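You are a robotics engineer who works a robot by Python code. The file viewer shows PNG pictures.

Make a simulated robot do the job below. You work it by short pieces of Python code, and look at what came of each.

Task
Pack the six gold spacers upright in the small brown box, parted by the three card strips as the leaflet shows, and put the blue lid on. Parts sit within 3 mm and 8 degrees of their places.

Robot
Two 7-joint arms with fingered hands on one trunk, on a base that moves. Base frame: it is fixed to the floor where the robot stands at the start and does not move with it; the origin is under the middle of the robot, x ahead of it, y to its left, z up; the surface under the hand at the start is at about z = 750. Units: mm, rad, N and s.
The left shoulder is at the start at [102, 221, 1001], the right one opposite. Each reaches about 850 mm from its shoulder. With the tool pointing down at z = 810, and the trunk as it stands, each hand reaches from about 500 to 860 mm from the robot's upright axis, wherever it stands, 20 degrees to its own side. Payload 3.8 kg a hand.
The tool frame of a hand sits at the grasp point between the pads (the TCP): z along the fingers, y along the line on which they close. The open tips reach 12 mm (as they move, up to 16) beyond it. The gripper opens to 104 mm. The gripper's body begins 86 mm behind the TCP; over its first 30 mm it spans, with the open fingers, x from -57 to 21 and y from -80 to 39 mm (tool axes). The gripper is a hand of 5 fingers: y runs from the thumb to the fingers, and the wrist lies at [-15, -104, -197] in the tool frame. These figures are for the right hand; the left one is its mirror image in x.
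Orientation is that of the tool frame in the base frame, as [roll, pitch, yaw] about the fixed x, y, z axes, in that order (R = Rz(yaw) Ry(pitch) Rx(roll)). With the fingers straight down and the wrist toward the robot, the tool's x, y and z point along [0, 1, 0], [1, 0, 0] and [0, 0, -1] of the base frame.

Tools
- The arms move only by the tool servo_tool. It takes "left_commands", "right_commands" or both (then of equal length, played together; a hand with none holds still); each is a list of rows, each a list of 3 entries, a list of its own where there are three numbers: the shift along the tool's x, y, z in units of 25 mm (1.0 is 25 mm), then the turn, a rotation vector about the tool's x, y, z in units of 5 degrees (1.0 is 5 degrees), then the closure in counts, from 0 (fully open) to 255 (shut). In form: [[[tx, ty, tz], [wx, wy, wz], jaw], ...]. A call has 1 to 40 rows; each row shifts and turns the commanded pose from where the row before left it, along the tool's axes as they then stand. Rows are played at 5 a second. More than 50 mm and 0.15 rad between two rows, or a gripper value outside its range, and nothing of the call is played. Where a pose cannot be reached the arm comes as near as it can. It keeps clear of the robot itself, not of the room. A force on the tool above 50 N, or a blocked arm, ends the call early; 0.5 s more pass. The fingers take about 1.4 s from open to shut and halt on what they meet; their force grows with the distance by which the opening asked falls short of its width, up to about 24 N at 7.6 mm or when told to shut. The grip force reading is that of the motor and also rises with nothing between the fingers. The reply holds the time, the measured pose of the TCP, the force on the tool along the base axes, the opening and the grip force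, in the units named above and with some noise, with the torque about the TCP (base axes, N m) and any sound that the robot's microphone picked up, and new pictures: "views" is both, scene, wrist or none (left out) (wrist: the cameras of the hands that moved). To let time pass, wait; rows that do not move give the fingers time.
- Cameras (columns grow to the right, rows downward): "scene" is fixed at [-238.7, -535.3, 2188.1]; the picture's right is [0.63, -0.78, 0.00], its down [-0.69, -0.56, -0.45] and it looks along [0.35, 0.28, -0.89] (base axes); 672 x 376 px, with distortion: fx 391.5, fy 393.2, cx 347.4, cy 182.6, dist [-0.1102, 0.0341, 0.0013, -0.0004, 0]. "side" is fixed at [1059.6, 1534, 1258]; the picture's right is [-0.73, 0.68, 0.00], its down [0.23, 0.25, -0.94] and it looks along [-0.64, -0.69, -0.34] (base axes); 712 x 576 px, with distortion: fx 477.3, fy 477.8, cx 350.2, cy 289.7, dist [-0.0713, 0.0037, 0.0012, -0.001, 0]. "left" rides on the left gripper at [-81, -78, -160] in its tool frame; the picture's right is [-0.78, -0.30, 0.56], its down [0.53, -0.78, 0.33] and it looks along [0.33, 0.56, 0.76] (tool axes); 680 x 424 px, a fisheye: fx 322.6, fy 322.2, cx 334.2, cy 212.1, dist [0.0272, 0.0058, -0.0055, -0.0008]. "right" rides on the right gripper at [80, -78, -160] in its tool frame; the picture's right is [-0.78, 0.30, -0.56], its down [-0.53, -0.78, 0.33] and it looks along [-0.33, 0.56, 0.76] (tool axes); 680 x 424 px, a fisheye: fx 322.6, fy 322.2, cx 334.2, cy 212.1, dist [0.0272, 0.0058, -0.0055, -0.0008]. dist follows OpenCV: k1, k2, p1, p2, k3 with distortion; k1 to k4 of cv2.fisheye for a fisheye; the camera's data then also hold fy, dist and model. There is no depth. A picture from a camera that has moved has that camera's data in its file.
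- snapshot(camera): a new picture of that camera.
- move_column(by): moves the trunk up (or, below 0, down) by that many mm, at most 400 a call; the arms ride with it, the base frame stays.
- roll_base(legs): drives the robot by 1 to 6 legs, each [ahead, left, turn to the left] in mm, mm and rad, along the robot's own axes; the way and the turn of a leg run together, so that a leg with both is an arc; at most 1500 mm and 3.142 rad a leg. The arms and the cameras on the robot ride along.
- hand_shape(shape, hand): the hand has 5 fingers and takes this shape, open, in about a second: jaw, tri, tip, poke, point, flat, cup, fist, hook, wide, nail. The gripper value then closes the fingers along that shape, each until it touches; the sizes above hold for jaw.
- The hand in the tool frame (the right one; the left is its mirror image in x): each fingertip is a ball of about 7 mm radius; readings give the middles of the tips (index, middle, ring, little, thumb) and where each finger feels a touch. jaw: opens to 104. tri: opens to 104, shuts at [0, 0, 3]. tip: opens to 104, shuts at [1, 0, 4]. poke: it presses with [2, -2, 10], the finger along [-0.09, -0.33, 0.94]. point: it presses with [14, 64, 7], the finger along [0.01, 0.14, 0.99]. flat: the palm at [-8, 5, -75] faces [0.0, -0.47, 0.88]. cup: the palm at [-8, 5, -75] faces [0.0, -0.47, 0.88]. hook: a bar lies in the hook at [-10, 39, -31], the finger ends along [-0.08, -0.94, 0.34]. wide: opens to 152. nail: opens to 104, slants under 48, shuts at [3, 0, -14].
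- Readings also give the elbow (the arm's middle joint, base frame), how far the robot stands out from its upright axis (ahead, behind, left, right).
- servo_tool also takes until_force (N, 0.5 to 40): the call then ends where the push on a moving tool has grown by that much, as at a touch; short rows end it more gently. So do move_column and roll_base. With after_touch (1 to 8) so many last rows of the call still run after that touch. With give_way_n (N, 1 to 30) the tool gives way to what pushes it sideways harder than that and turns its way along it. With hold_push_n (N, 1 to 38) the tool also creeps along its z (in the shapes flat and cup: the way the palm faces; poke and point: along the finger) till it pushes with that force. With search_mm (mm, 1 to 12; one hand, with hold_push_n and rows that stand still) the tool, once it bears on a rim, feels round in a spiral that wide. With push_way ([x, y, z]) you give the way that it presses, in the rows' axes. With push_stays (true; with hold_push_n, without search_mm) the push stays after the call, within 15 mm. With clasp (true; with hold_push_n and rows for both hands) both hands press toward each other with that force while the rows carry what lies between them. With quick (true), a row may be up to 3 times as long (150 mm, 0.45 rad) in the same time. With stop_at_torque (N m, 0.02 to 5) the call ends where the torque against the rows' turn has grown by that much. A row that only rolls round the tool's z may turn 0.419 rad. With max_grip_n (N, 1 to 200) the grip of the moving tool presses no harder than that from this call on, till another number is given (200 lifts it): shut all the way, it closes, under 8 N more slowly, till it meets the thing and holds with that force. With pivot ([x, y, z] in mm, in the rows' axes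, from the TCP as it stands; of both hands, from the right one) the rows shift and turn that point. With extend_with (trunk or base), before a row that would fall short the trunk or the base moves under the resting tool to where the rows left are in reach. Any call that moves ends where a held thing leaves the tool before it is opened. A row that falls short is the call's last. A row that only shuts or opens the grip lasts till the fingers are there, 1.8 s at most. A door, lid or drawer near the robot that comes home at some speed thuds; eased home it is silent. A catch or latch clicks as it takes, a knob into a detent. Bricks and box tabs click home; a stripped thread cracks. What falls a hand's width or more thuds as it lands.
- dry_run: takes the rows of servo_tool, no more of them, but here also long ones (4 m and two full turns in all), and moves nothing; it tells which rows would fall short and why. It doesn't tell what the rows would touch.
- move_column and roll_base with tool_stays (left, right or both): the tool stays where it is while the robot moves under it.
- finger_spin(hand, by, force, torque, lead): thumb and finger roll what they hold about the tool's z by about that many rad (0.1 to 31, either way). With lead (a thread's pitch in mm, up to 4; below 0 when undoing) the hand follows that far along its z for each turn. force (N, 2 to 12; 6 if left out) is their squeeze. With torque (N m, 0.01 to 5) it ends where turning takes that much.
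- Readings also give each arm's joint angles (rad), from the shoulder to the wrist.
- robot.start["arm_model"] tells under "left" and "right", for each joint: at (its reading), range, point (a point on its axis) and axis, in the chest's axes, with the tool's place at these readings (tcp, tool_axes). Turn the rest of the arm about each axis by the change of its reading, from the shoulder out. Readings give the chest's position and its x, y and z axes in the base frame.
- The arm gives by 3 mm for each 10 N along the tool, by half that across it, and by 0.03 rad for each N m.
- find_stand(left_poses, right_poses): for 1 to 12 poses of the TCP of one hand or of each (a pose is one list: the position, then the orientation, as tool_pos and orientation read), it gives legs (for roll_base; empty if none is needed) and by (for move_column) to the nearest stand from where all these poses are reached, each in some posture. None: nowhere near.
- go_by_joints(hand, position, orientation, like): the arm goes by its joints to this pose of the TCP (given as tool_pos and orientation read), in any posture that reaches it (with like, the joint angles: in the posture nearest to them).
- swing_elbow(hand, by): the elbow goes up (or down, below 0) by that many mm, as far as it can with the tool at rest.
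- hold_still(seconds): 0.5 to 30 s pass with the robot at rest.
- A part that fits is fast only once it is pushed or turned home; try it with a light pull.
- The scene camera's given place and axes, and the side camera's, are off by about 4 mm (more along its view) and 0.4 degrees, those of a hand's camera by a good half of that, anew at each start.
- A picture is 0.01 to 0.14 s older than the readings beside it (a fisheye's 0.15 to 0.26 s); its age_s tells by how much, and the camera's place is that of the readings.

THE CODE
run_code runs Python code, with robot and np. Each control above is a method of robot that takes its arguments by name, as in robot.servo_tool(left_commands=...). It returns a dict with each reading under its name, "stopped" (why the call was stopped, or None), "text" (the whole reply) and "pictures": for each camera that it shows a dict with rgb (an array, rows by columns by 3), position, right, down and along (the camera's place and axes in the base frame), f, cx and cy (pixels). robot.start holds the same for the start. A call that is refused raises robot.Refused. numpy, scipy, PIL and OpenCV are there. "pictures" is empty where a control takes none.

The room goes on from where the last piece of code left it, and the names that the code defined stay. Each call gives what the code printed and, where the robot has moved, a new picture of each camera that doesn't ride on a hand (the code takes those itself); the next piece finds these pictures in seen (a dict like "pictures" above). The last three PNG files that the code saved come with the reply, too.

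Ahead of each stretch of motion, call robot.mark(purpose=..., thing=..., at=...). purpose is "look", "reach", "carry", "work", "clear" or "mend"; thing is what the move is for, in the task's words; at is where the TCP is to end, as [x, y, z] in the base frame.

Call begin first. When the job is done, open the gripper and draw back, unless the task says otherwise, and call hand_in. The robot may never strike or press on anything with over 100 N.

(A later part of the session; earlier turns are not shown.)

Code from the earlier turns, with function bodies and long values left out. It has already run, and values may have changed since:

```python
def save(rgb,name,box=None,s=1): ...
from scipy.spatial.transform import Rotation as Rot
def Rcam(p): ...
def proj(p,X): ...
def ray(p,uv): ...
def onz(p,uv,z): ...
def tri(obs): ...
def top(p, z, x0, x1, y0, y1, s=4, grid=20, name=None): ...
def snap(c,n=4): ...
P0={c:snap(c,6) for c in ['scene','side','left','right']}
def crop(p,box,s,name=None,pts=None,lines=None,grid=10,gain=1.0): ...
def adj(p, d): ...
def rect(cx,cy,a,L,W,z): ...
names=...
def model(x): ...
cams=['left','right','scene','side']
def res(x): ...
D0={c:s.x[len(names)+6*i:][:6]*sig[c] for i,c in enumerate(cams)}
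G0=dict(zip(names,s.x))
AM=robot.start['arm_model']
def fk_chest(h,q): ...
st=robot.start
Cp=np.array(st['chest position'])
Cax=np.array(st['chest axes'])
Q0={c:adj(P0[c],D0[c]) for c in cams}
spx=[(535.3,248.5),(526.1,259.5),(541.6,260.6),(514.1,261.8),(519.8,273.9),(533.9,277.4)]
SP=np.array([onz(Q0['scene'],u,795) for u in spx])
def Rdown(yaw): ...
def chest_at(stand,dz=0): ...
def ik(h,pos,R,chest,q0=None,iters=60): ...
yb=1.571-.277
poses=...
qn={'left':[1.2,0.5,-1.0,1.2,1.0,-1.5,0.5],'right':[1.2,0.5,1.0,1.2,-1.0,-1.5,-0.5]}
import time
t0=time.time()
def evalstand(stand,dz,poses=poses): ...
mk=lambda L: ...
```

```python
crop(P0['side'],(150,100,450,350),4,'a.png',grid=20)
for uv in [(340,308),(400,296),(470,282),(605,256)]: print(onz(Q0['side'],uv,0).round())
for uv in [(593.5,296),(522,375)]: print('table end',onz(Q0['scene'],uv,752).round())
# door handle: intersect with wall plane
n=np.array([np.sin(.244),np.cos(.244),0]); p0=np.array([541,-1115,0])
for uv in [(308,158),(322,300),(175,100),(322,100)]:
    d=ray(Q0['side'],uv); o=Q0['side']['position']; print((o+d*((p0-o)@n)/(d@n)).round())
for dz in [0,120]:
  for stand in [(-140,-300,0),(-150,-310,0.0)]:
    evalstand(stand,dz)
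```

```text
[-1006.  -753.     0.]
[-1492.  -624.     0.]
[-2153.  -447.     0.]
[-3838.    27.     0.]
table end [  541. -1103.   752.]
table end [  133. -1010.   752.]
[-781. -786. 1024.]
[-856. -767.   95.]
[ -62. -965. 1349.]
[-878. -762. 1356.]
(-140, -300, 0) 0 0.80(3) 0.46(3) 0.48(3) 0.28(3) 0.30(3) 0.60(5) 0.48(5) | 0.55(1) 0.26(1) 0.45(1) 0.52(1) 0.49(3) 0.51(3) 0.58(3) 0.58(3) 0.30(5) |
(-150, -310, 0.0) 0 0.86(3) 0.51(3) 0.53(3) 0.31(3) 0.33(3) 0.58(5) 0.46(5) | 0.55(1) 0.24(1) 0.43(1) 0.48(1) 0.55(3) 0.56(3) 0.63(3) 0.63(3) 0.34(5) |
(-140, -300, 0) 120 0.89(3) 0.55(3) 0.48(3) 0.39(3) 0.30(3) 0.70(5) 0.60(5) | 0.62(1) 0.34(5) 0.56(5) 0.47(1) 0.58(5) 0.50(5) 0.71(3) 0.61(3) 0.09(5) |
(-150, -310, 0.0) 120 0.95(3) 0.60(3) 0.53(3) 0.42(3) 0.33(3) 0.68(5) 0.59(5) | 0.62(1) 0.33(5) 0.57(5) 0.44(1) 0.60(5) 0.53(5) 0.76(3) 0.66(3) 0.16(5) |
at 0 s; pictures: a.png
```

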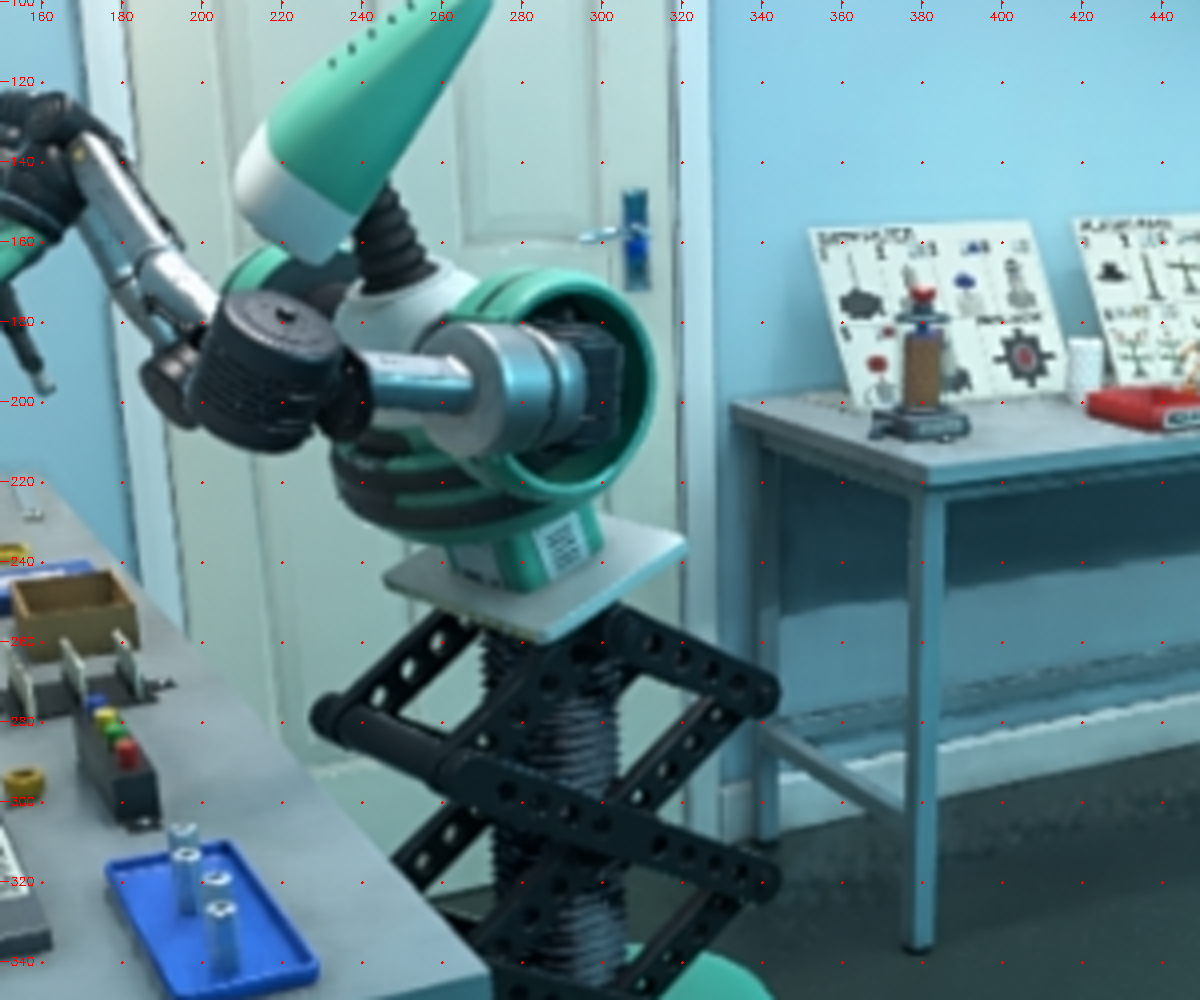

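```python
robot.mark(purpose='reach',thing='long card strip',at=[498,-19,790])
r=robot.roll_base(legs=[[-140,-295,0]])
print(r['text'])
P1={c:snap(c,6) for c in ['scene','side','left','right']}
save(P1['left']['rgb'],'a.png',None,2)
save(P1['right']['rgb'],'b.png',None,2)
```

```text
t: 2.8
left_tool_pos: [357.3, -350.3, 1008.5]
left_orientation: [-3.141, -0.001, 1.568]
left_ft_force: [-0.3, 0.0, 0.3]
left_ft_torque: [-0.03, -0.02, 0.04]
left_gripper_width: 103.6
left_grip_force: 0.1
left_shape: jaw
left_fingertips: [[-5.4, 58.2, 3.3], [10.8, 58.6, 4.4], [28.5, 60.1, -0.8], [43.3, 56.3, -18.4], [-0.1, -58.7, 2.5]]
left_joint angles: [2.016, 0.192, -1.068, 1.775, 1.089, -2.011, 1.339]
left_elbow: [254.2, -49.2, 1051.6]
right_tool_pos: [202.9, -794.2, 1020.1]
right_orientation: [-3.139, 0.0, 1.57]
right_ft_force: [-0.4, -0.2, 1.4]
right_ft_torque: [-0.02, 0.02, -0.02]
right_gripper_width: 103.6
right_grip_force: 0.1
right_shape: jaw
right_fingertips: [[5.3, 57.9, 2.8], [-11.2, 59.3, 4.4], [-28.5, 58.5, 0.0], [-43.4, 56.8, -18.8], [0.8, -58.9, 2.6]]
right_joint angles: [0.0, 1.208, 1.401, 1.995, 1.543, -2.011, 0.073]
right_elbow: [-56.7, -806.2, 927.2]
trunk travel left (down, up): [-100.0, 356.0]
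robot x, y, heading: [-137.6, -296.3, -0.004]
stands out: [571.0, 362.0, 331.0, 559.0]
chest position: [-72.0, -297.0, 1012.6]
chest axes: [[0.9457, -0.0024, -0.325], [0.0022, 1.0, -0.0009], [0.325, 0.0001, 0.9457]]
at 3 s; pictures: scene, side, a.png, b.png
```

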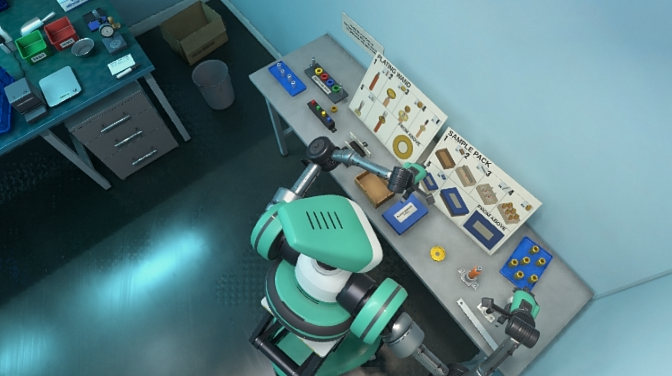

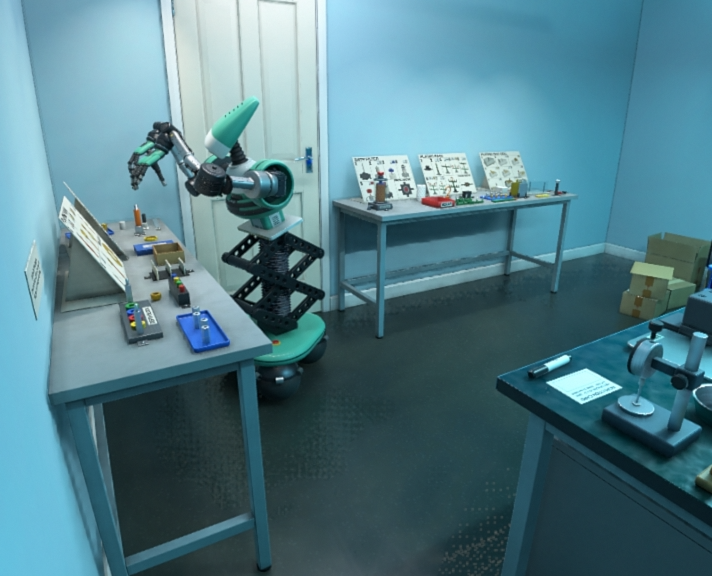

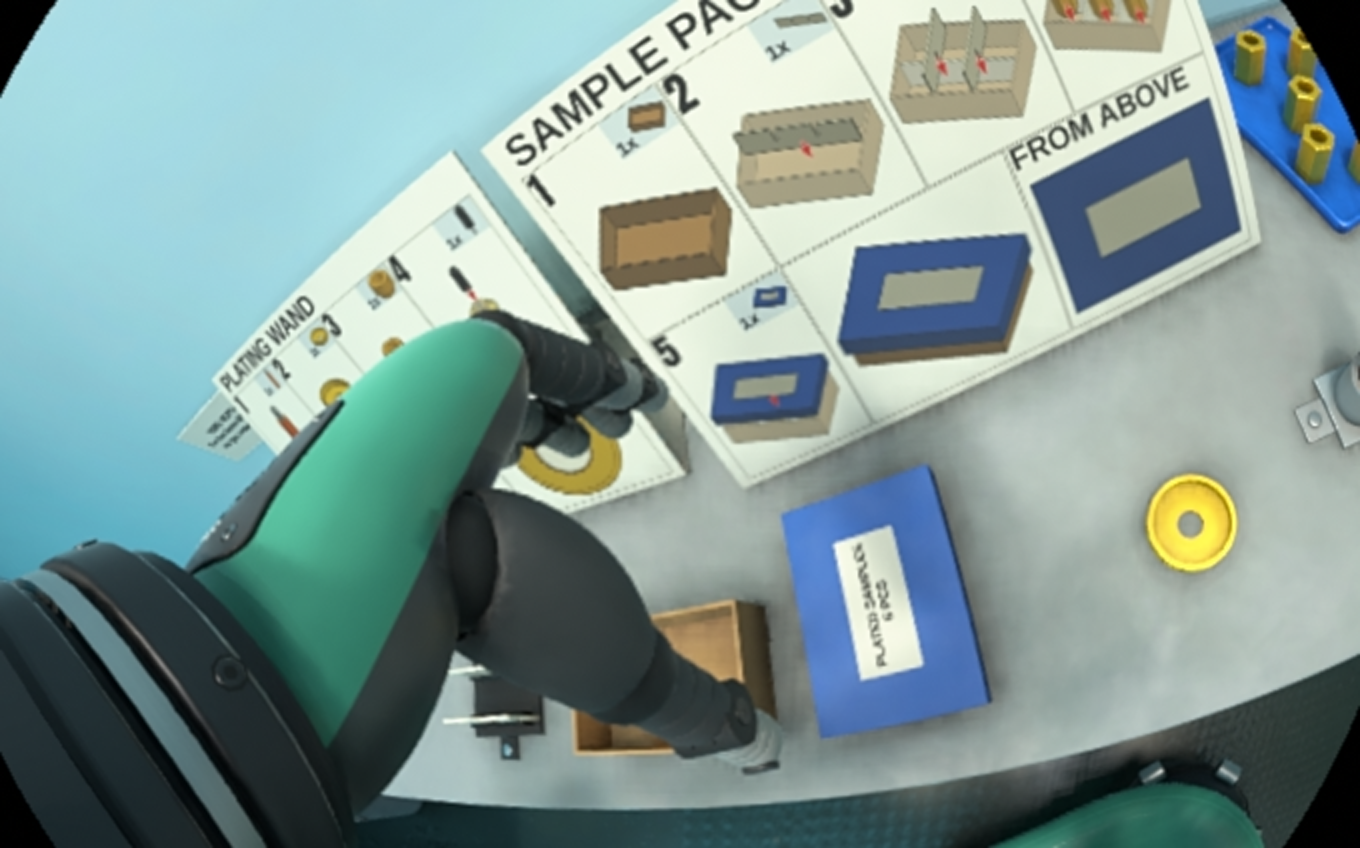

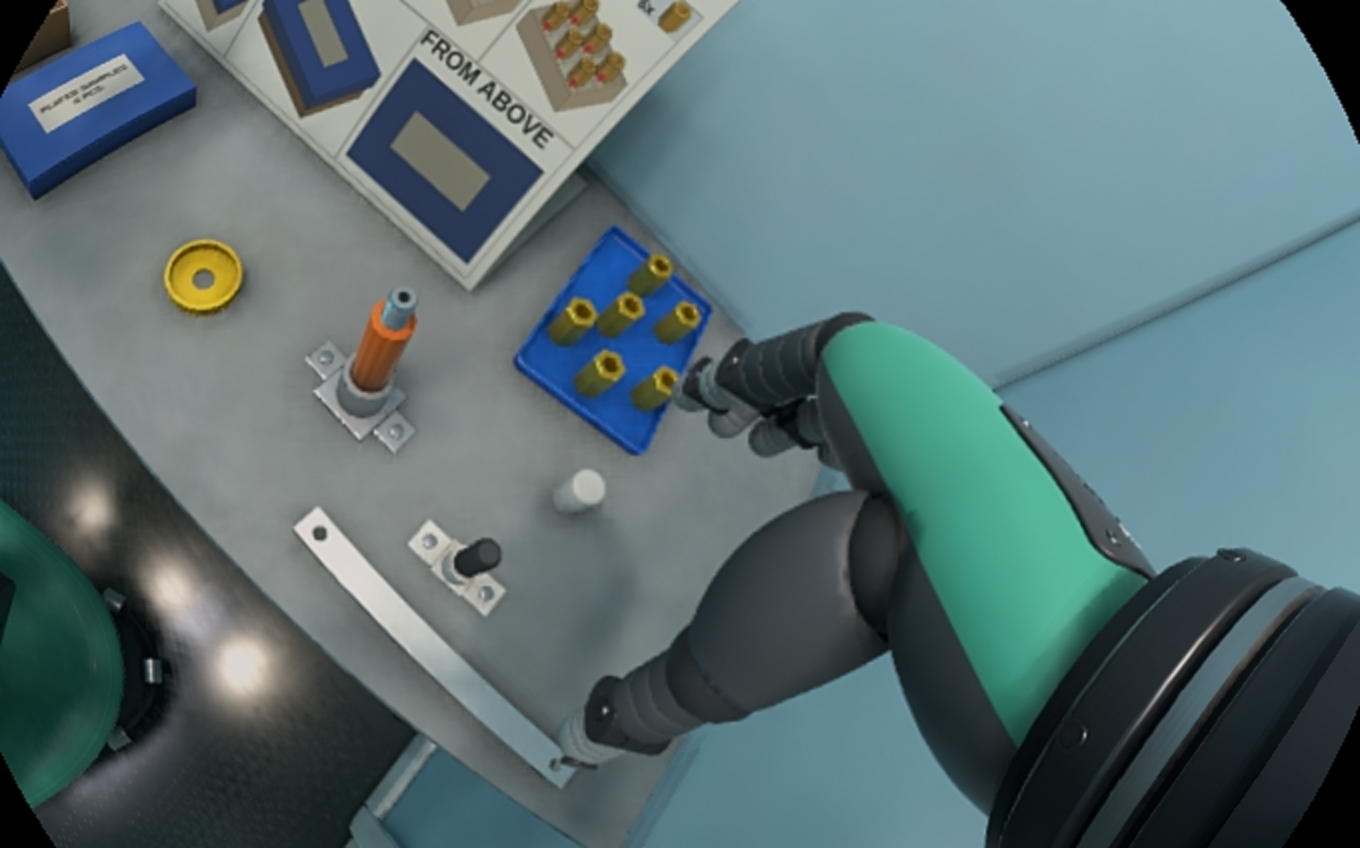

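```python
crop(P1['right'],(250,105,365,235),10,'a.png',gain=1.4)
crop(P1['right'],(245,0,365,70),12,'b.png',gain=1.3,grid=0)
crop(P1['left'],(350,0,680,120),5,'c.png',grid=0)
```

```text
at 3 s; pictures: a.png, b.png, c.png
```

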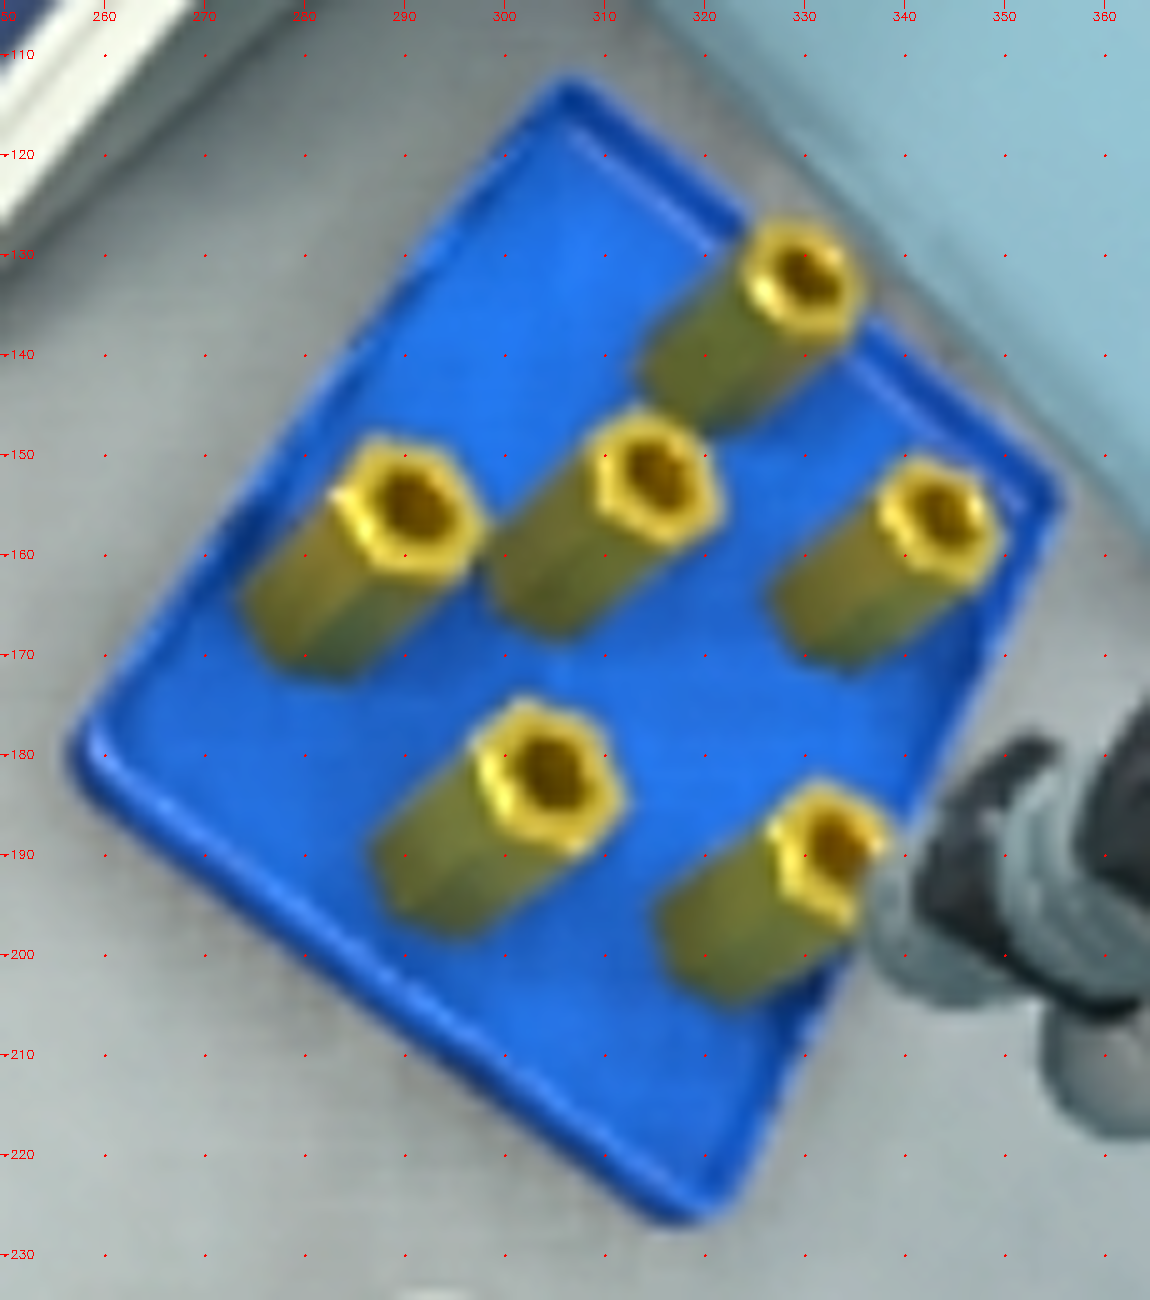

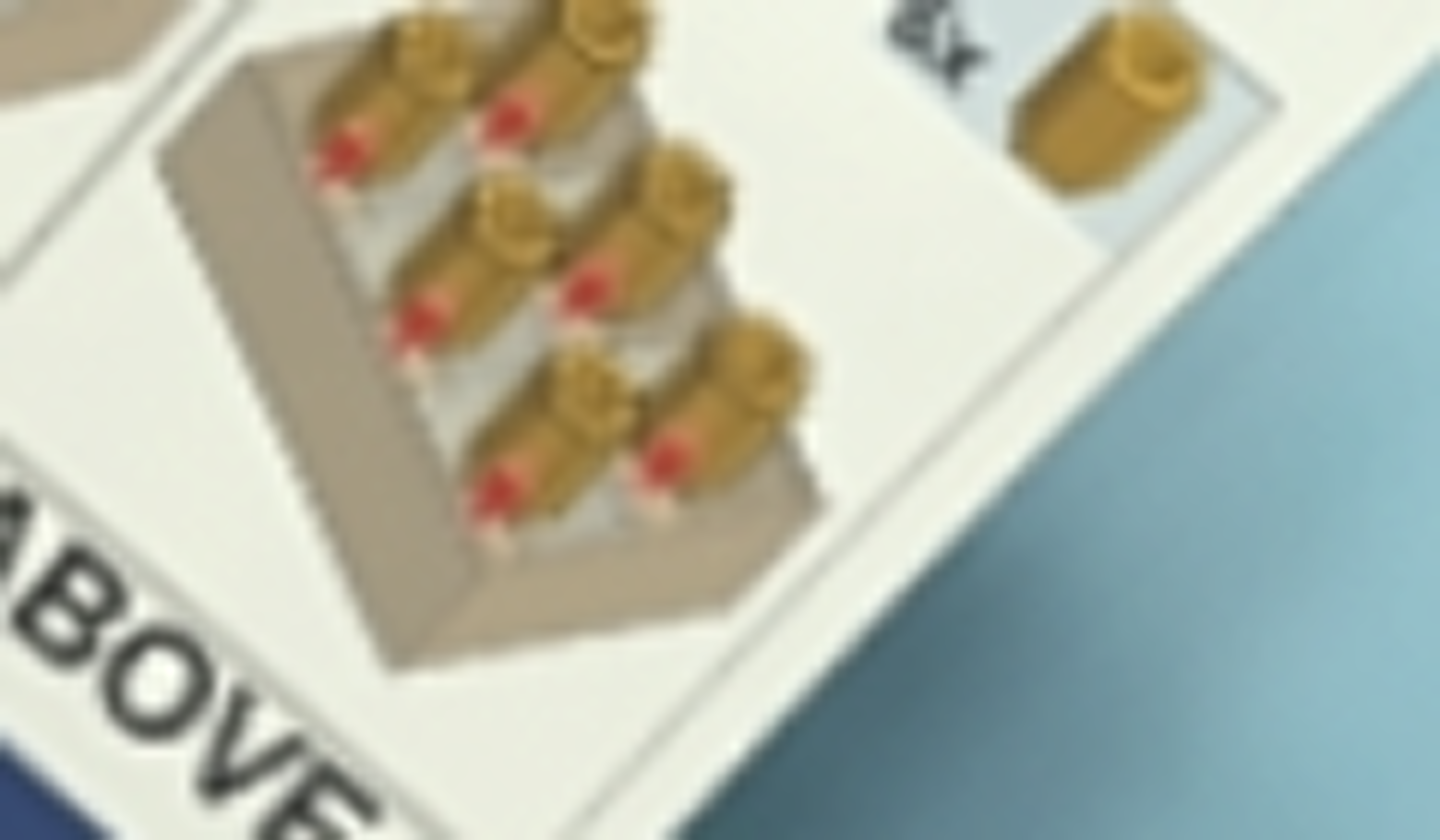

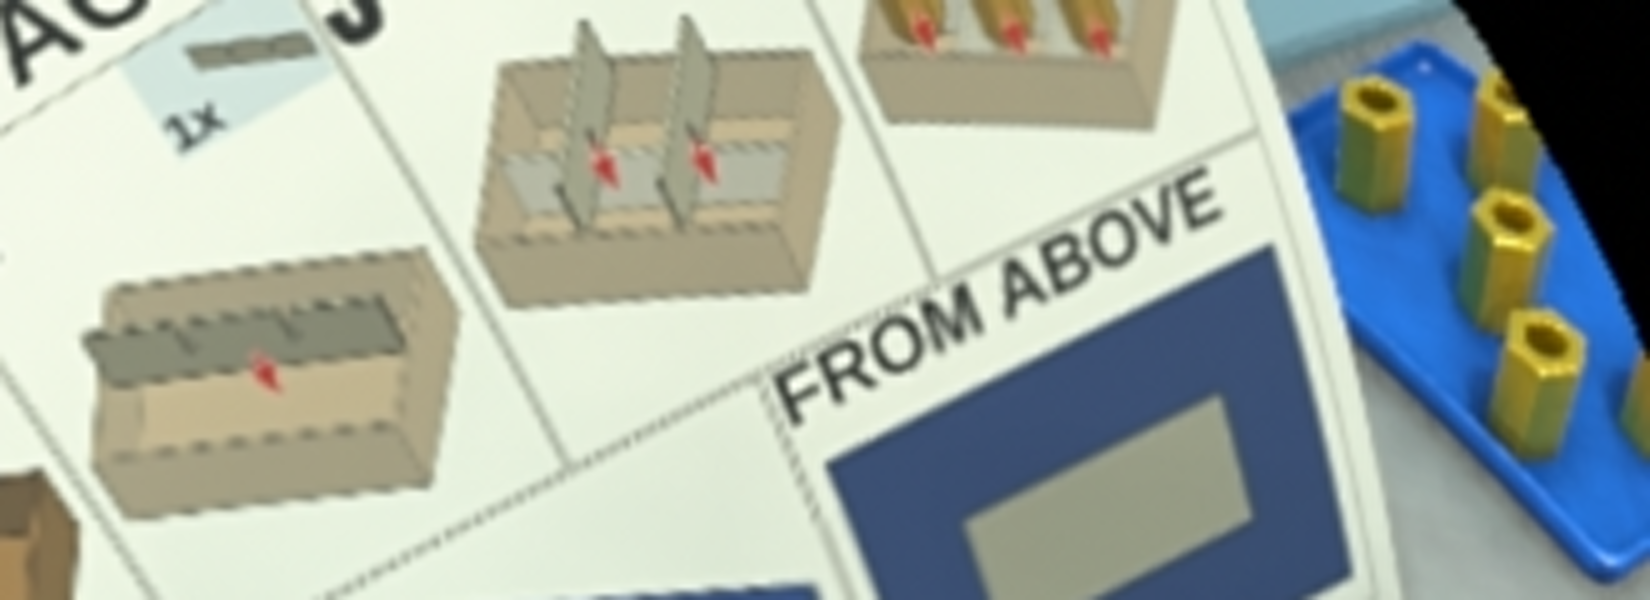

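```python
from scipy.spatial.transform import Slerp
LAST={}
def pose(h,n=6):
    ps=[];Rs=[]
    mount=np.array([-81,-78,-160.]) if h=='left' else np.array([80,-78,-160.])
    for i in range(n):
        r=robot.snapshot(camera=h)
        if h+'_tool_pos' in r:
            ps.append(r[h+'_tool_pos']);Rs.append(Rot.from_euler('xyz',r[h+'_orientation']).as_matrix())
        else:
            p=r['pictures'][h]; R=Rcam(p).T@CAMR[h]; Rs.append(R); ps.append(np.array(p['position'])-R@CAMT[h])
    return np.mean(ps,0),Rot.from_matrix(Rs).mean().as_matrix()
CAMR={};CAMT={}
for h in ['left','right']:
    R=Rot.from_euler('xyz',st[h+'_orientation']).as_matrix()
print(robot.snapshot(camera='left').keys())
print([ (robot.snapshot(camera='left')['pictures']['left']['position']) for i in range(4)])
print(r['left_tool_pos'],r['left_orientation'])
```

```text
dict_keys(['stopped', 'text', 'taken', 'pictures'])
[array([ 280.7, -429. , 1168.8]), array([ 280.7, -429. , 1168.8]), array([ 280.7, -429. , 1168.8]), array([ 280.7, -429. , 1168.8])]
[357.3, -350.3, 1008.5] [-3.141, -0.001, 1.568]
at 3 s; pictures: none, as the robot has not moved
```

```python
a=robot.snapshot(camera='left'); b=robot.snapshot(camera='left'); print(a['text'],a['taken'],np.abs(a['pictures']['left']['rgb'].astype(int)-b['pictures']['left']['rgb']).mean())
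print(P1['right']['position'], r['right_tool_pos'], r['right_orientation'])
def rd(r,h): return np.array(r[h+'_tool_pos'],float),Rot.from_euler('xyz',r[h+'_orientation']).as_matrix()
CMD={h:rd(r,h) for h in ['left','right']}
JAW={'left':0,'right':0}
def w2c(w): return float(np.clip(255*(1-w/104),0,255))
def plan(h,wps,step=35,rstep=0.12,ease=True,start=None,n=None,smooth=0):
    """wps: list of (pos,R or None,jaw or None); a polyline, corners rounded"""
    p0,R0=start or CMD[h]; Ps=[np.array(p0,float)];Rs=[R0];Js=[JAW[h]]
    for p,R,j in wps:
        Ps.append(np.array(p,float)); Rs.append(Rs[-1] if R is None else R); Js.append(Js[-1] if j is None else j)
    L=[0]
    for i in range(1,len(Ps)):
        L.append(L[-1]+max(np.linalg.norm(Ps[i]-Ps[i-1])/step,np.linalg.norm(Rot.from_matrix(Rs[i-1].T@Rs[i]).as_rotvec())/rstep,1e-3))
    L=np.array(L); T=L[-1]
    if n is None: n=max(1,int(np.ceil(T+(2 if ease and T>2 else 0))))
    w=np.ones(n)
    if ease and n>=5: w[0]=w[-1]=0.35; w[1]=w[-2]=0.75
    s=np.cumsum(w)/w.sum()*T; s[-1]=T
    sl=Slerp(L,Rot.from_matrix(Rs)); Ps=np.array(Ps)
    f=lambda t:np.array([np.interp(t,L,Ps[:,k]) for k in range(3)])
    out=[]
    for t in s:
        hw=min(smooth,t,T-t)
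        p=np.mean([f(t+d) for d in np.linspace(-hw,hw,9)],0)
        out.append((p,sl(min(t,T)).as_matrix(),float(np.interp(t,L,Js))))
    return out
def torows(h,seq,start=None):
    p,R=start or CMD[h]; rows=[]
    for p2,R2,j in seq:
        rows.append([(R.T@(p2-p)/25).tolist(),(Rot.from_matrix(R.T@R2).as_rotvec()/np.radians(5)).tolist(),float(j)]); p,R=p2,R2
    return rows
def show(r,h):
    p,R=rd(r,h)
    print(h,'t',r['t'],'stopped',r['stopped'],'pos',p,'ori',r[h+'_orientation'],'err',(p-CMD[h][0]).round(1),'F',r[h+'_ft_force'],'T',r[h+'_ft_torque'],'w',r[h+'_gripper_width'],'gf',r[h+'_grip_force'])
    print('  tips',r[h+'_fingertips'],'q',r[h+'_joint angles'],'elbow',r[h+'_elbow'],{k:v for k,v in r.items() if 'touch' in k or 'sound' in k or 'mean' in k or 'feel' in k})
LOG=[]
def run(h,seq,**kw):
    rows=torows(h,seq)
    r=robot.servo_tool(**{h+'_commands':rows},**kw)
    CMD[h]=(seq[-1][0],seq[-1][1]); JAW[h]=seq[-1][2]
    show(r,h); LOG.append(r)
    if r['stopped']: print(r['text'])
    return r
def dry(h,seq,start=None):
    print(robot.dry_run(**{h+'_commands':torows(h,seq,start)})['text'])
ys=np.pi/2+G0['sa']
seq=plan('left',[((490,-30,885),Rdown(ys),w2c(34)),((498.3,-19.1,845),None,None)],smooth=1)
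print(len(seq)); dry('left',seq)
```

```text
taken  4.973213790233074
[ 126.4 -713.8 1180.5] [202.9, -794.2, 1020.1] [-3.139, 0.0, 1.57]
14
every row is in reach
left fingertips at the last pose, as now bent (base frame): [[552.0, -39.0, 844.0], [557.0, -22.0, 843.0], [562.0, -6.0, 847.0], [563.0, 9.0, 866.0], [440.0, -5.0, 845.0]]
at 3 s; pictures: scene, side
```

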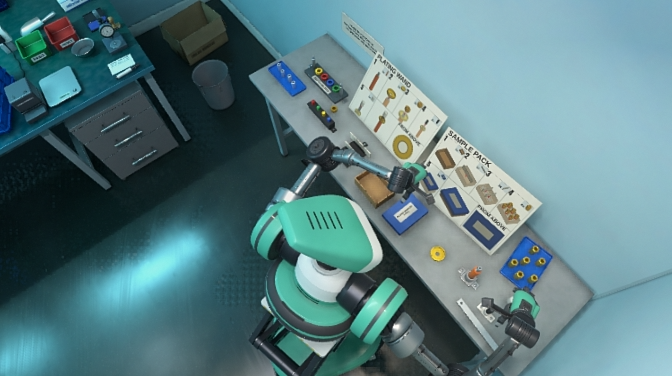

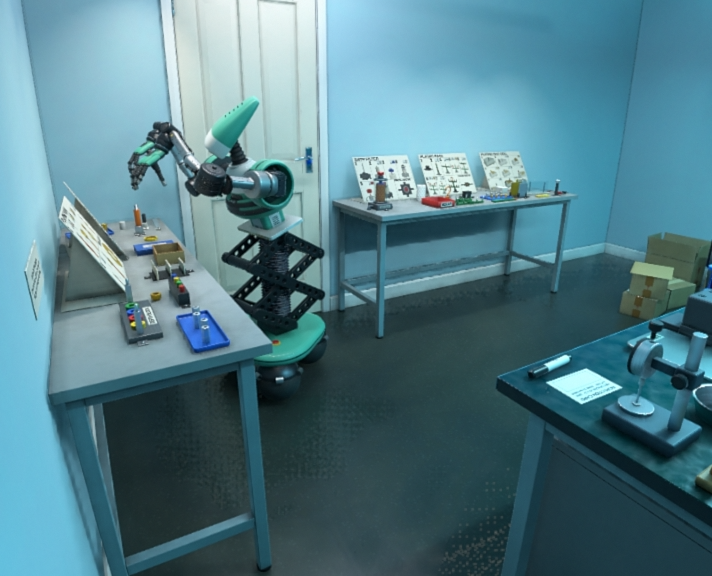

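```python
robot.mark(purpose='reach',thing='long card strip',at=[498,-19,788])
r=robot.hand_shape(shape='tri',hand='left'); show(r,'left')
r=run('left',seq)
print(r['text'])
P2={c:snap(c,8) for c in ['left','side']}
print(P2['left']['position'])
save(P2['left']['rgb'],'a.png',None,2)
crop(P2['side'],(110,170,220,300),8,'b.png')
```

```text
left t 3.7 stopped None pos [ 357.4 -350.3 1011.1] ori [3.14, -0.001, 1.568] err [0.1 0.  2.6] F [0.5, 0.1, -0.5] T [0.0, -0.01, 0.01] w 102.2 gf 0.1
  tips [[-9.1, 58.6, 3.1], [8.6, 59.1, 3.8], [25.7, -6.7, -50.1], [37.2, -9.0, -56.8], [-0.1, -58.7, 2.5]] q [2.016, 0.192, -1.068, 1.775, 1.089, -2.011, 1.339] elbow [254.2, -49.2, 1051.6] {}
left t 7.1 stopped None pos [496.4 -17.3 845.8] ori [3.14, 0.0, 1.33] err [-1.9  1.8  0.8] F [0.0, 0.4, -0.5] T [-0.01, -0.01, 0.02] w 33.0 gf 0.1
  tips [[-8.8, 23.9, 4.0], [7.9, 23.0, 3.9], [25.6, -6.5, -55.1], [36.7, -9.2, -62.3], [0.2, -25.2, 3.2]] q [1.688, 1.136, -1.189, 1.745, 1.285, -1.159, 0.375] elbow [112.2, 175.5, 978.6] {}
t: 7.1
left_tool_pos: [496.4, -17.3, 845.8]
left_orientation: [3.14, 0.0, 1.33]
left_ft_force: [0.0, 0.4, -0.5]
left_ft_torque: [-0.01, -0.01, 0.02]
left_gripper_width: 33.0
left_grip_force: 0.1
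left_shape: tri
left_fingertips: [[-8.8, 23.9, 4.0], [7.9, 23.0, 3.9], [25.6, -6.5, -55.1], [36.7, -9.2, -62.3], [0.2, -25.2, 3.2]]
left_joint angles: [1.688, 1.136, -1.189, 1.745, 1.285, -1.159, 0.375]
left_elbow: [112.2, 175.5, 978.6]
right_tool_pos: [203.8, -796.2, 1020.6]
right_orientation: [-3.141, 0.0, 1.57]
right_ft_force: [-0.9, 0.4, 0.0]
right_ft_torque: [-0.02, -0.01, 0.05]
right_gripper_width: 103.6
right_grip_force: 0.0
right_shape: jaw
right_fingertips: [[5.3, 57.9, 2.8], [-11.2, 59.3, 4.4], [-28.5, 58.5, 0.0], [-43.4, 56.8, -18.8], [0.8, -58.9, 2.6]]
right_joint angles: [0.002, 1.211, 1.405, 1.993, 1.545, -2.012, 0.075]
right_elbow: [-54.2, -803.2, 927.6]
left joints allow a turn about the tool's z of: [1.92, -2.793]
trunk travel left (down, up): [-100.0, 356.0]
robot x, y, heading: [-137.6, -296.2, -0.004]
stands out: [696.0, 362.0, 546.0, 560.0]
chest position: [-72.0, -297.7, 1012.4]
chest axes: [[0.9452, -0.0022, -0.3265], [0.0023, 1.0, 0.0001], [0.3265, -0.0008, 0.9452]]
[ 403.1  -76.8 1004.3]
at 7 s; pictures: scene, side, a.png, b.png
```

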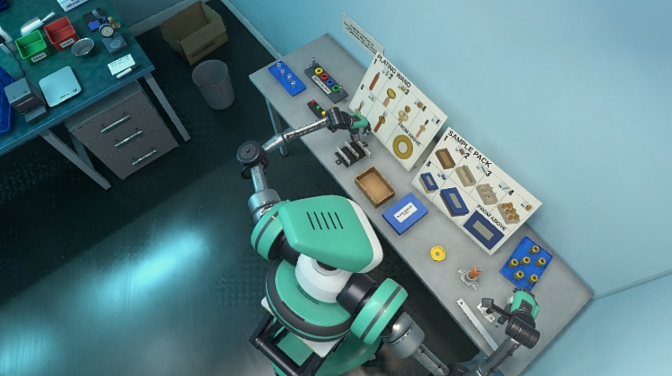

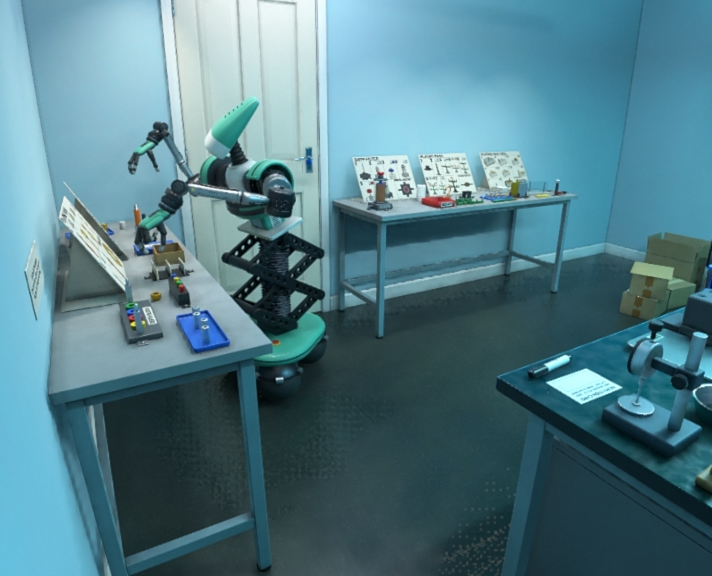

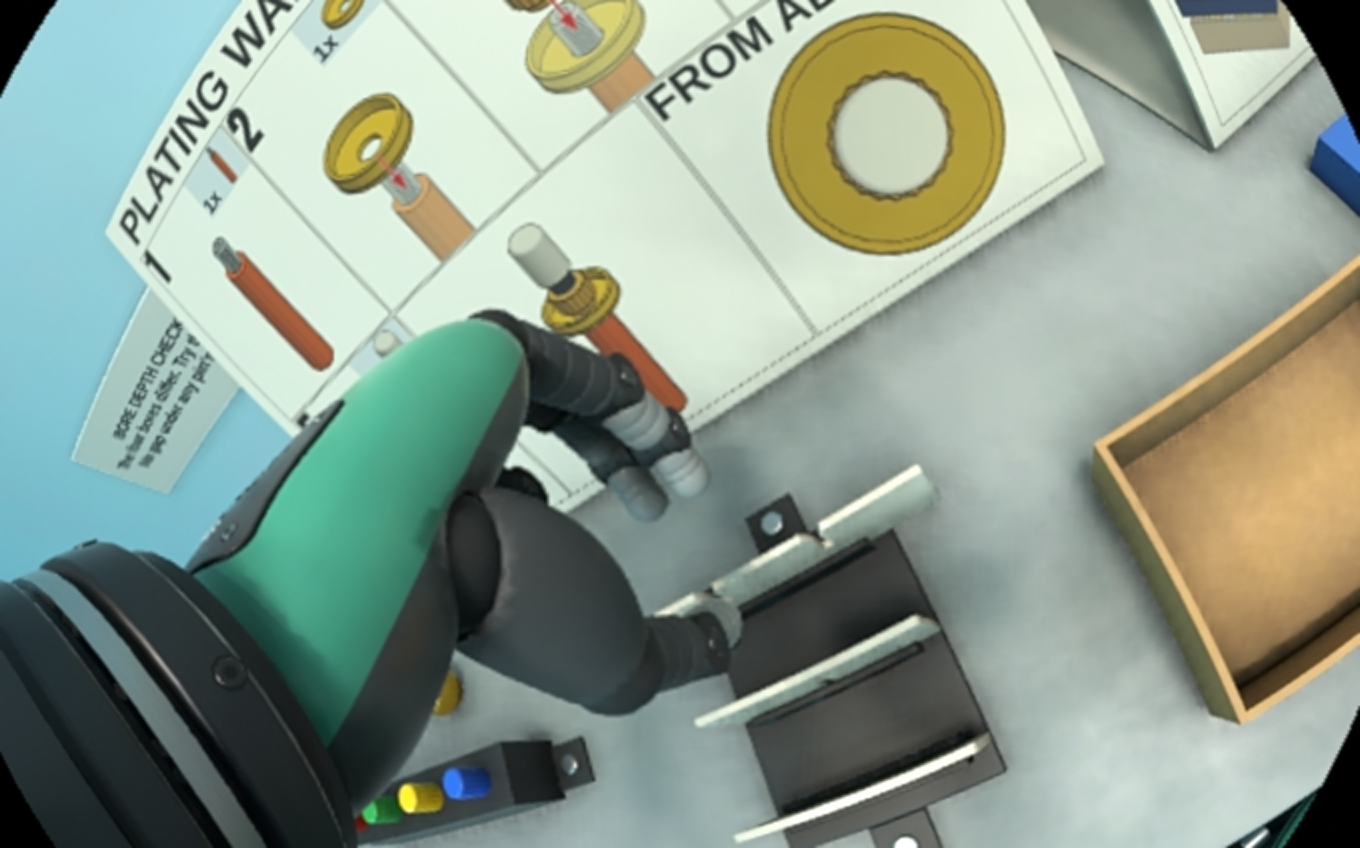

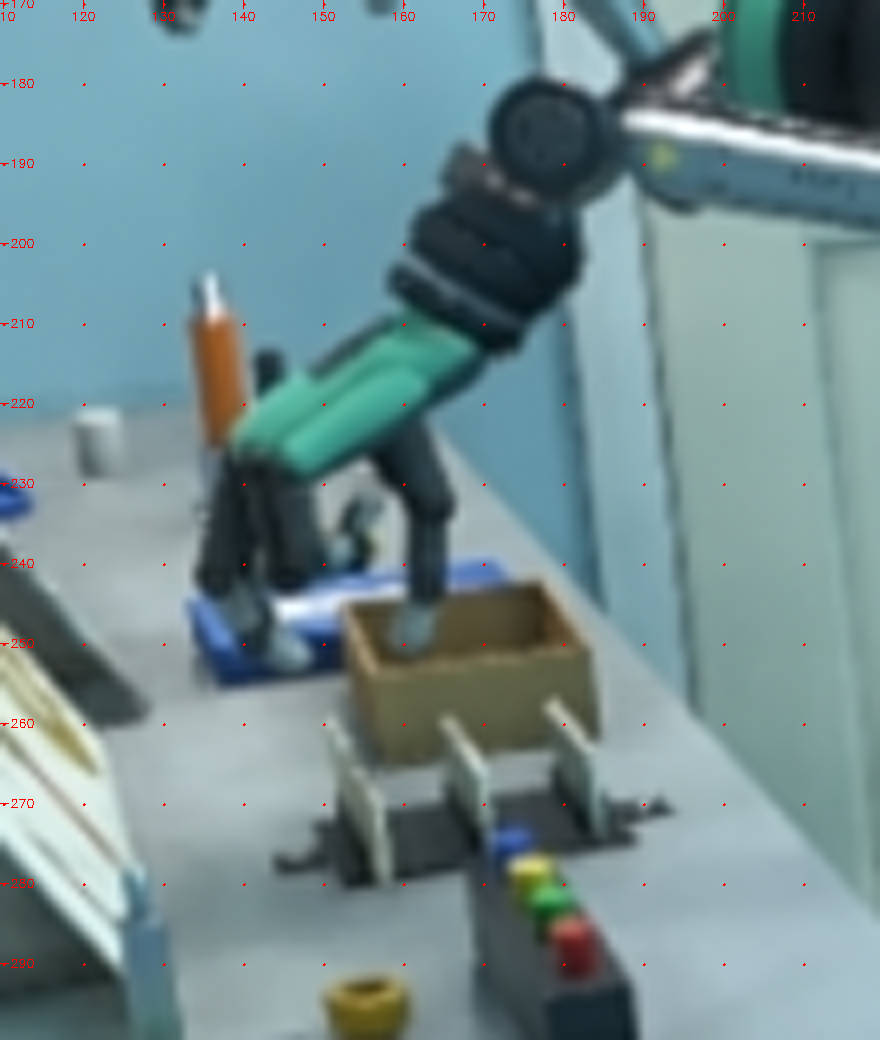

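```python
R2=r
pL=P2['left']
M=model(np.array([G0[n] for n in names]))
pt,Rt=rd(r,'left')
tips=[pt+Rt@np.array(t) for t in r['left_fingertips']]
crop(pL,(300,200,520,424),6,'a.png',pts=[M[k] for k in ['l0','l1','l1b','m0','m1','m1b','n0','n1','n1b','S1','S2']]+tips)
crop(pL,(530,110,680,370),5,'b.png',pts=[M[k] for k in ['A','D','Ab','Db','Af']])
crop(pL,(335,225,475,315),11,'c.png',gain=0.9)
```

```text
at 7 s; pictures: a.png, b.png, c.png
```

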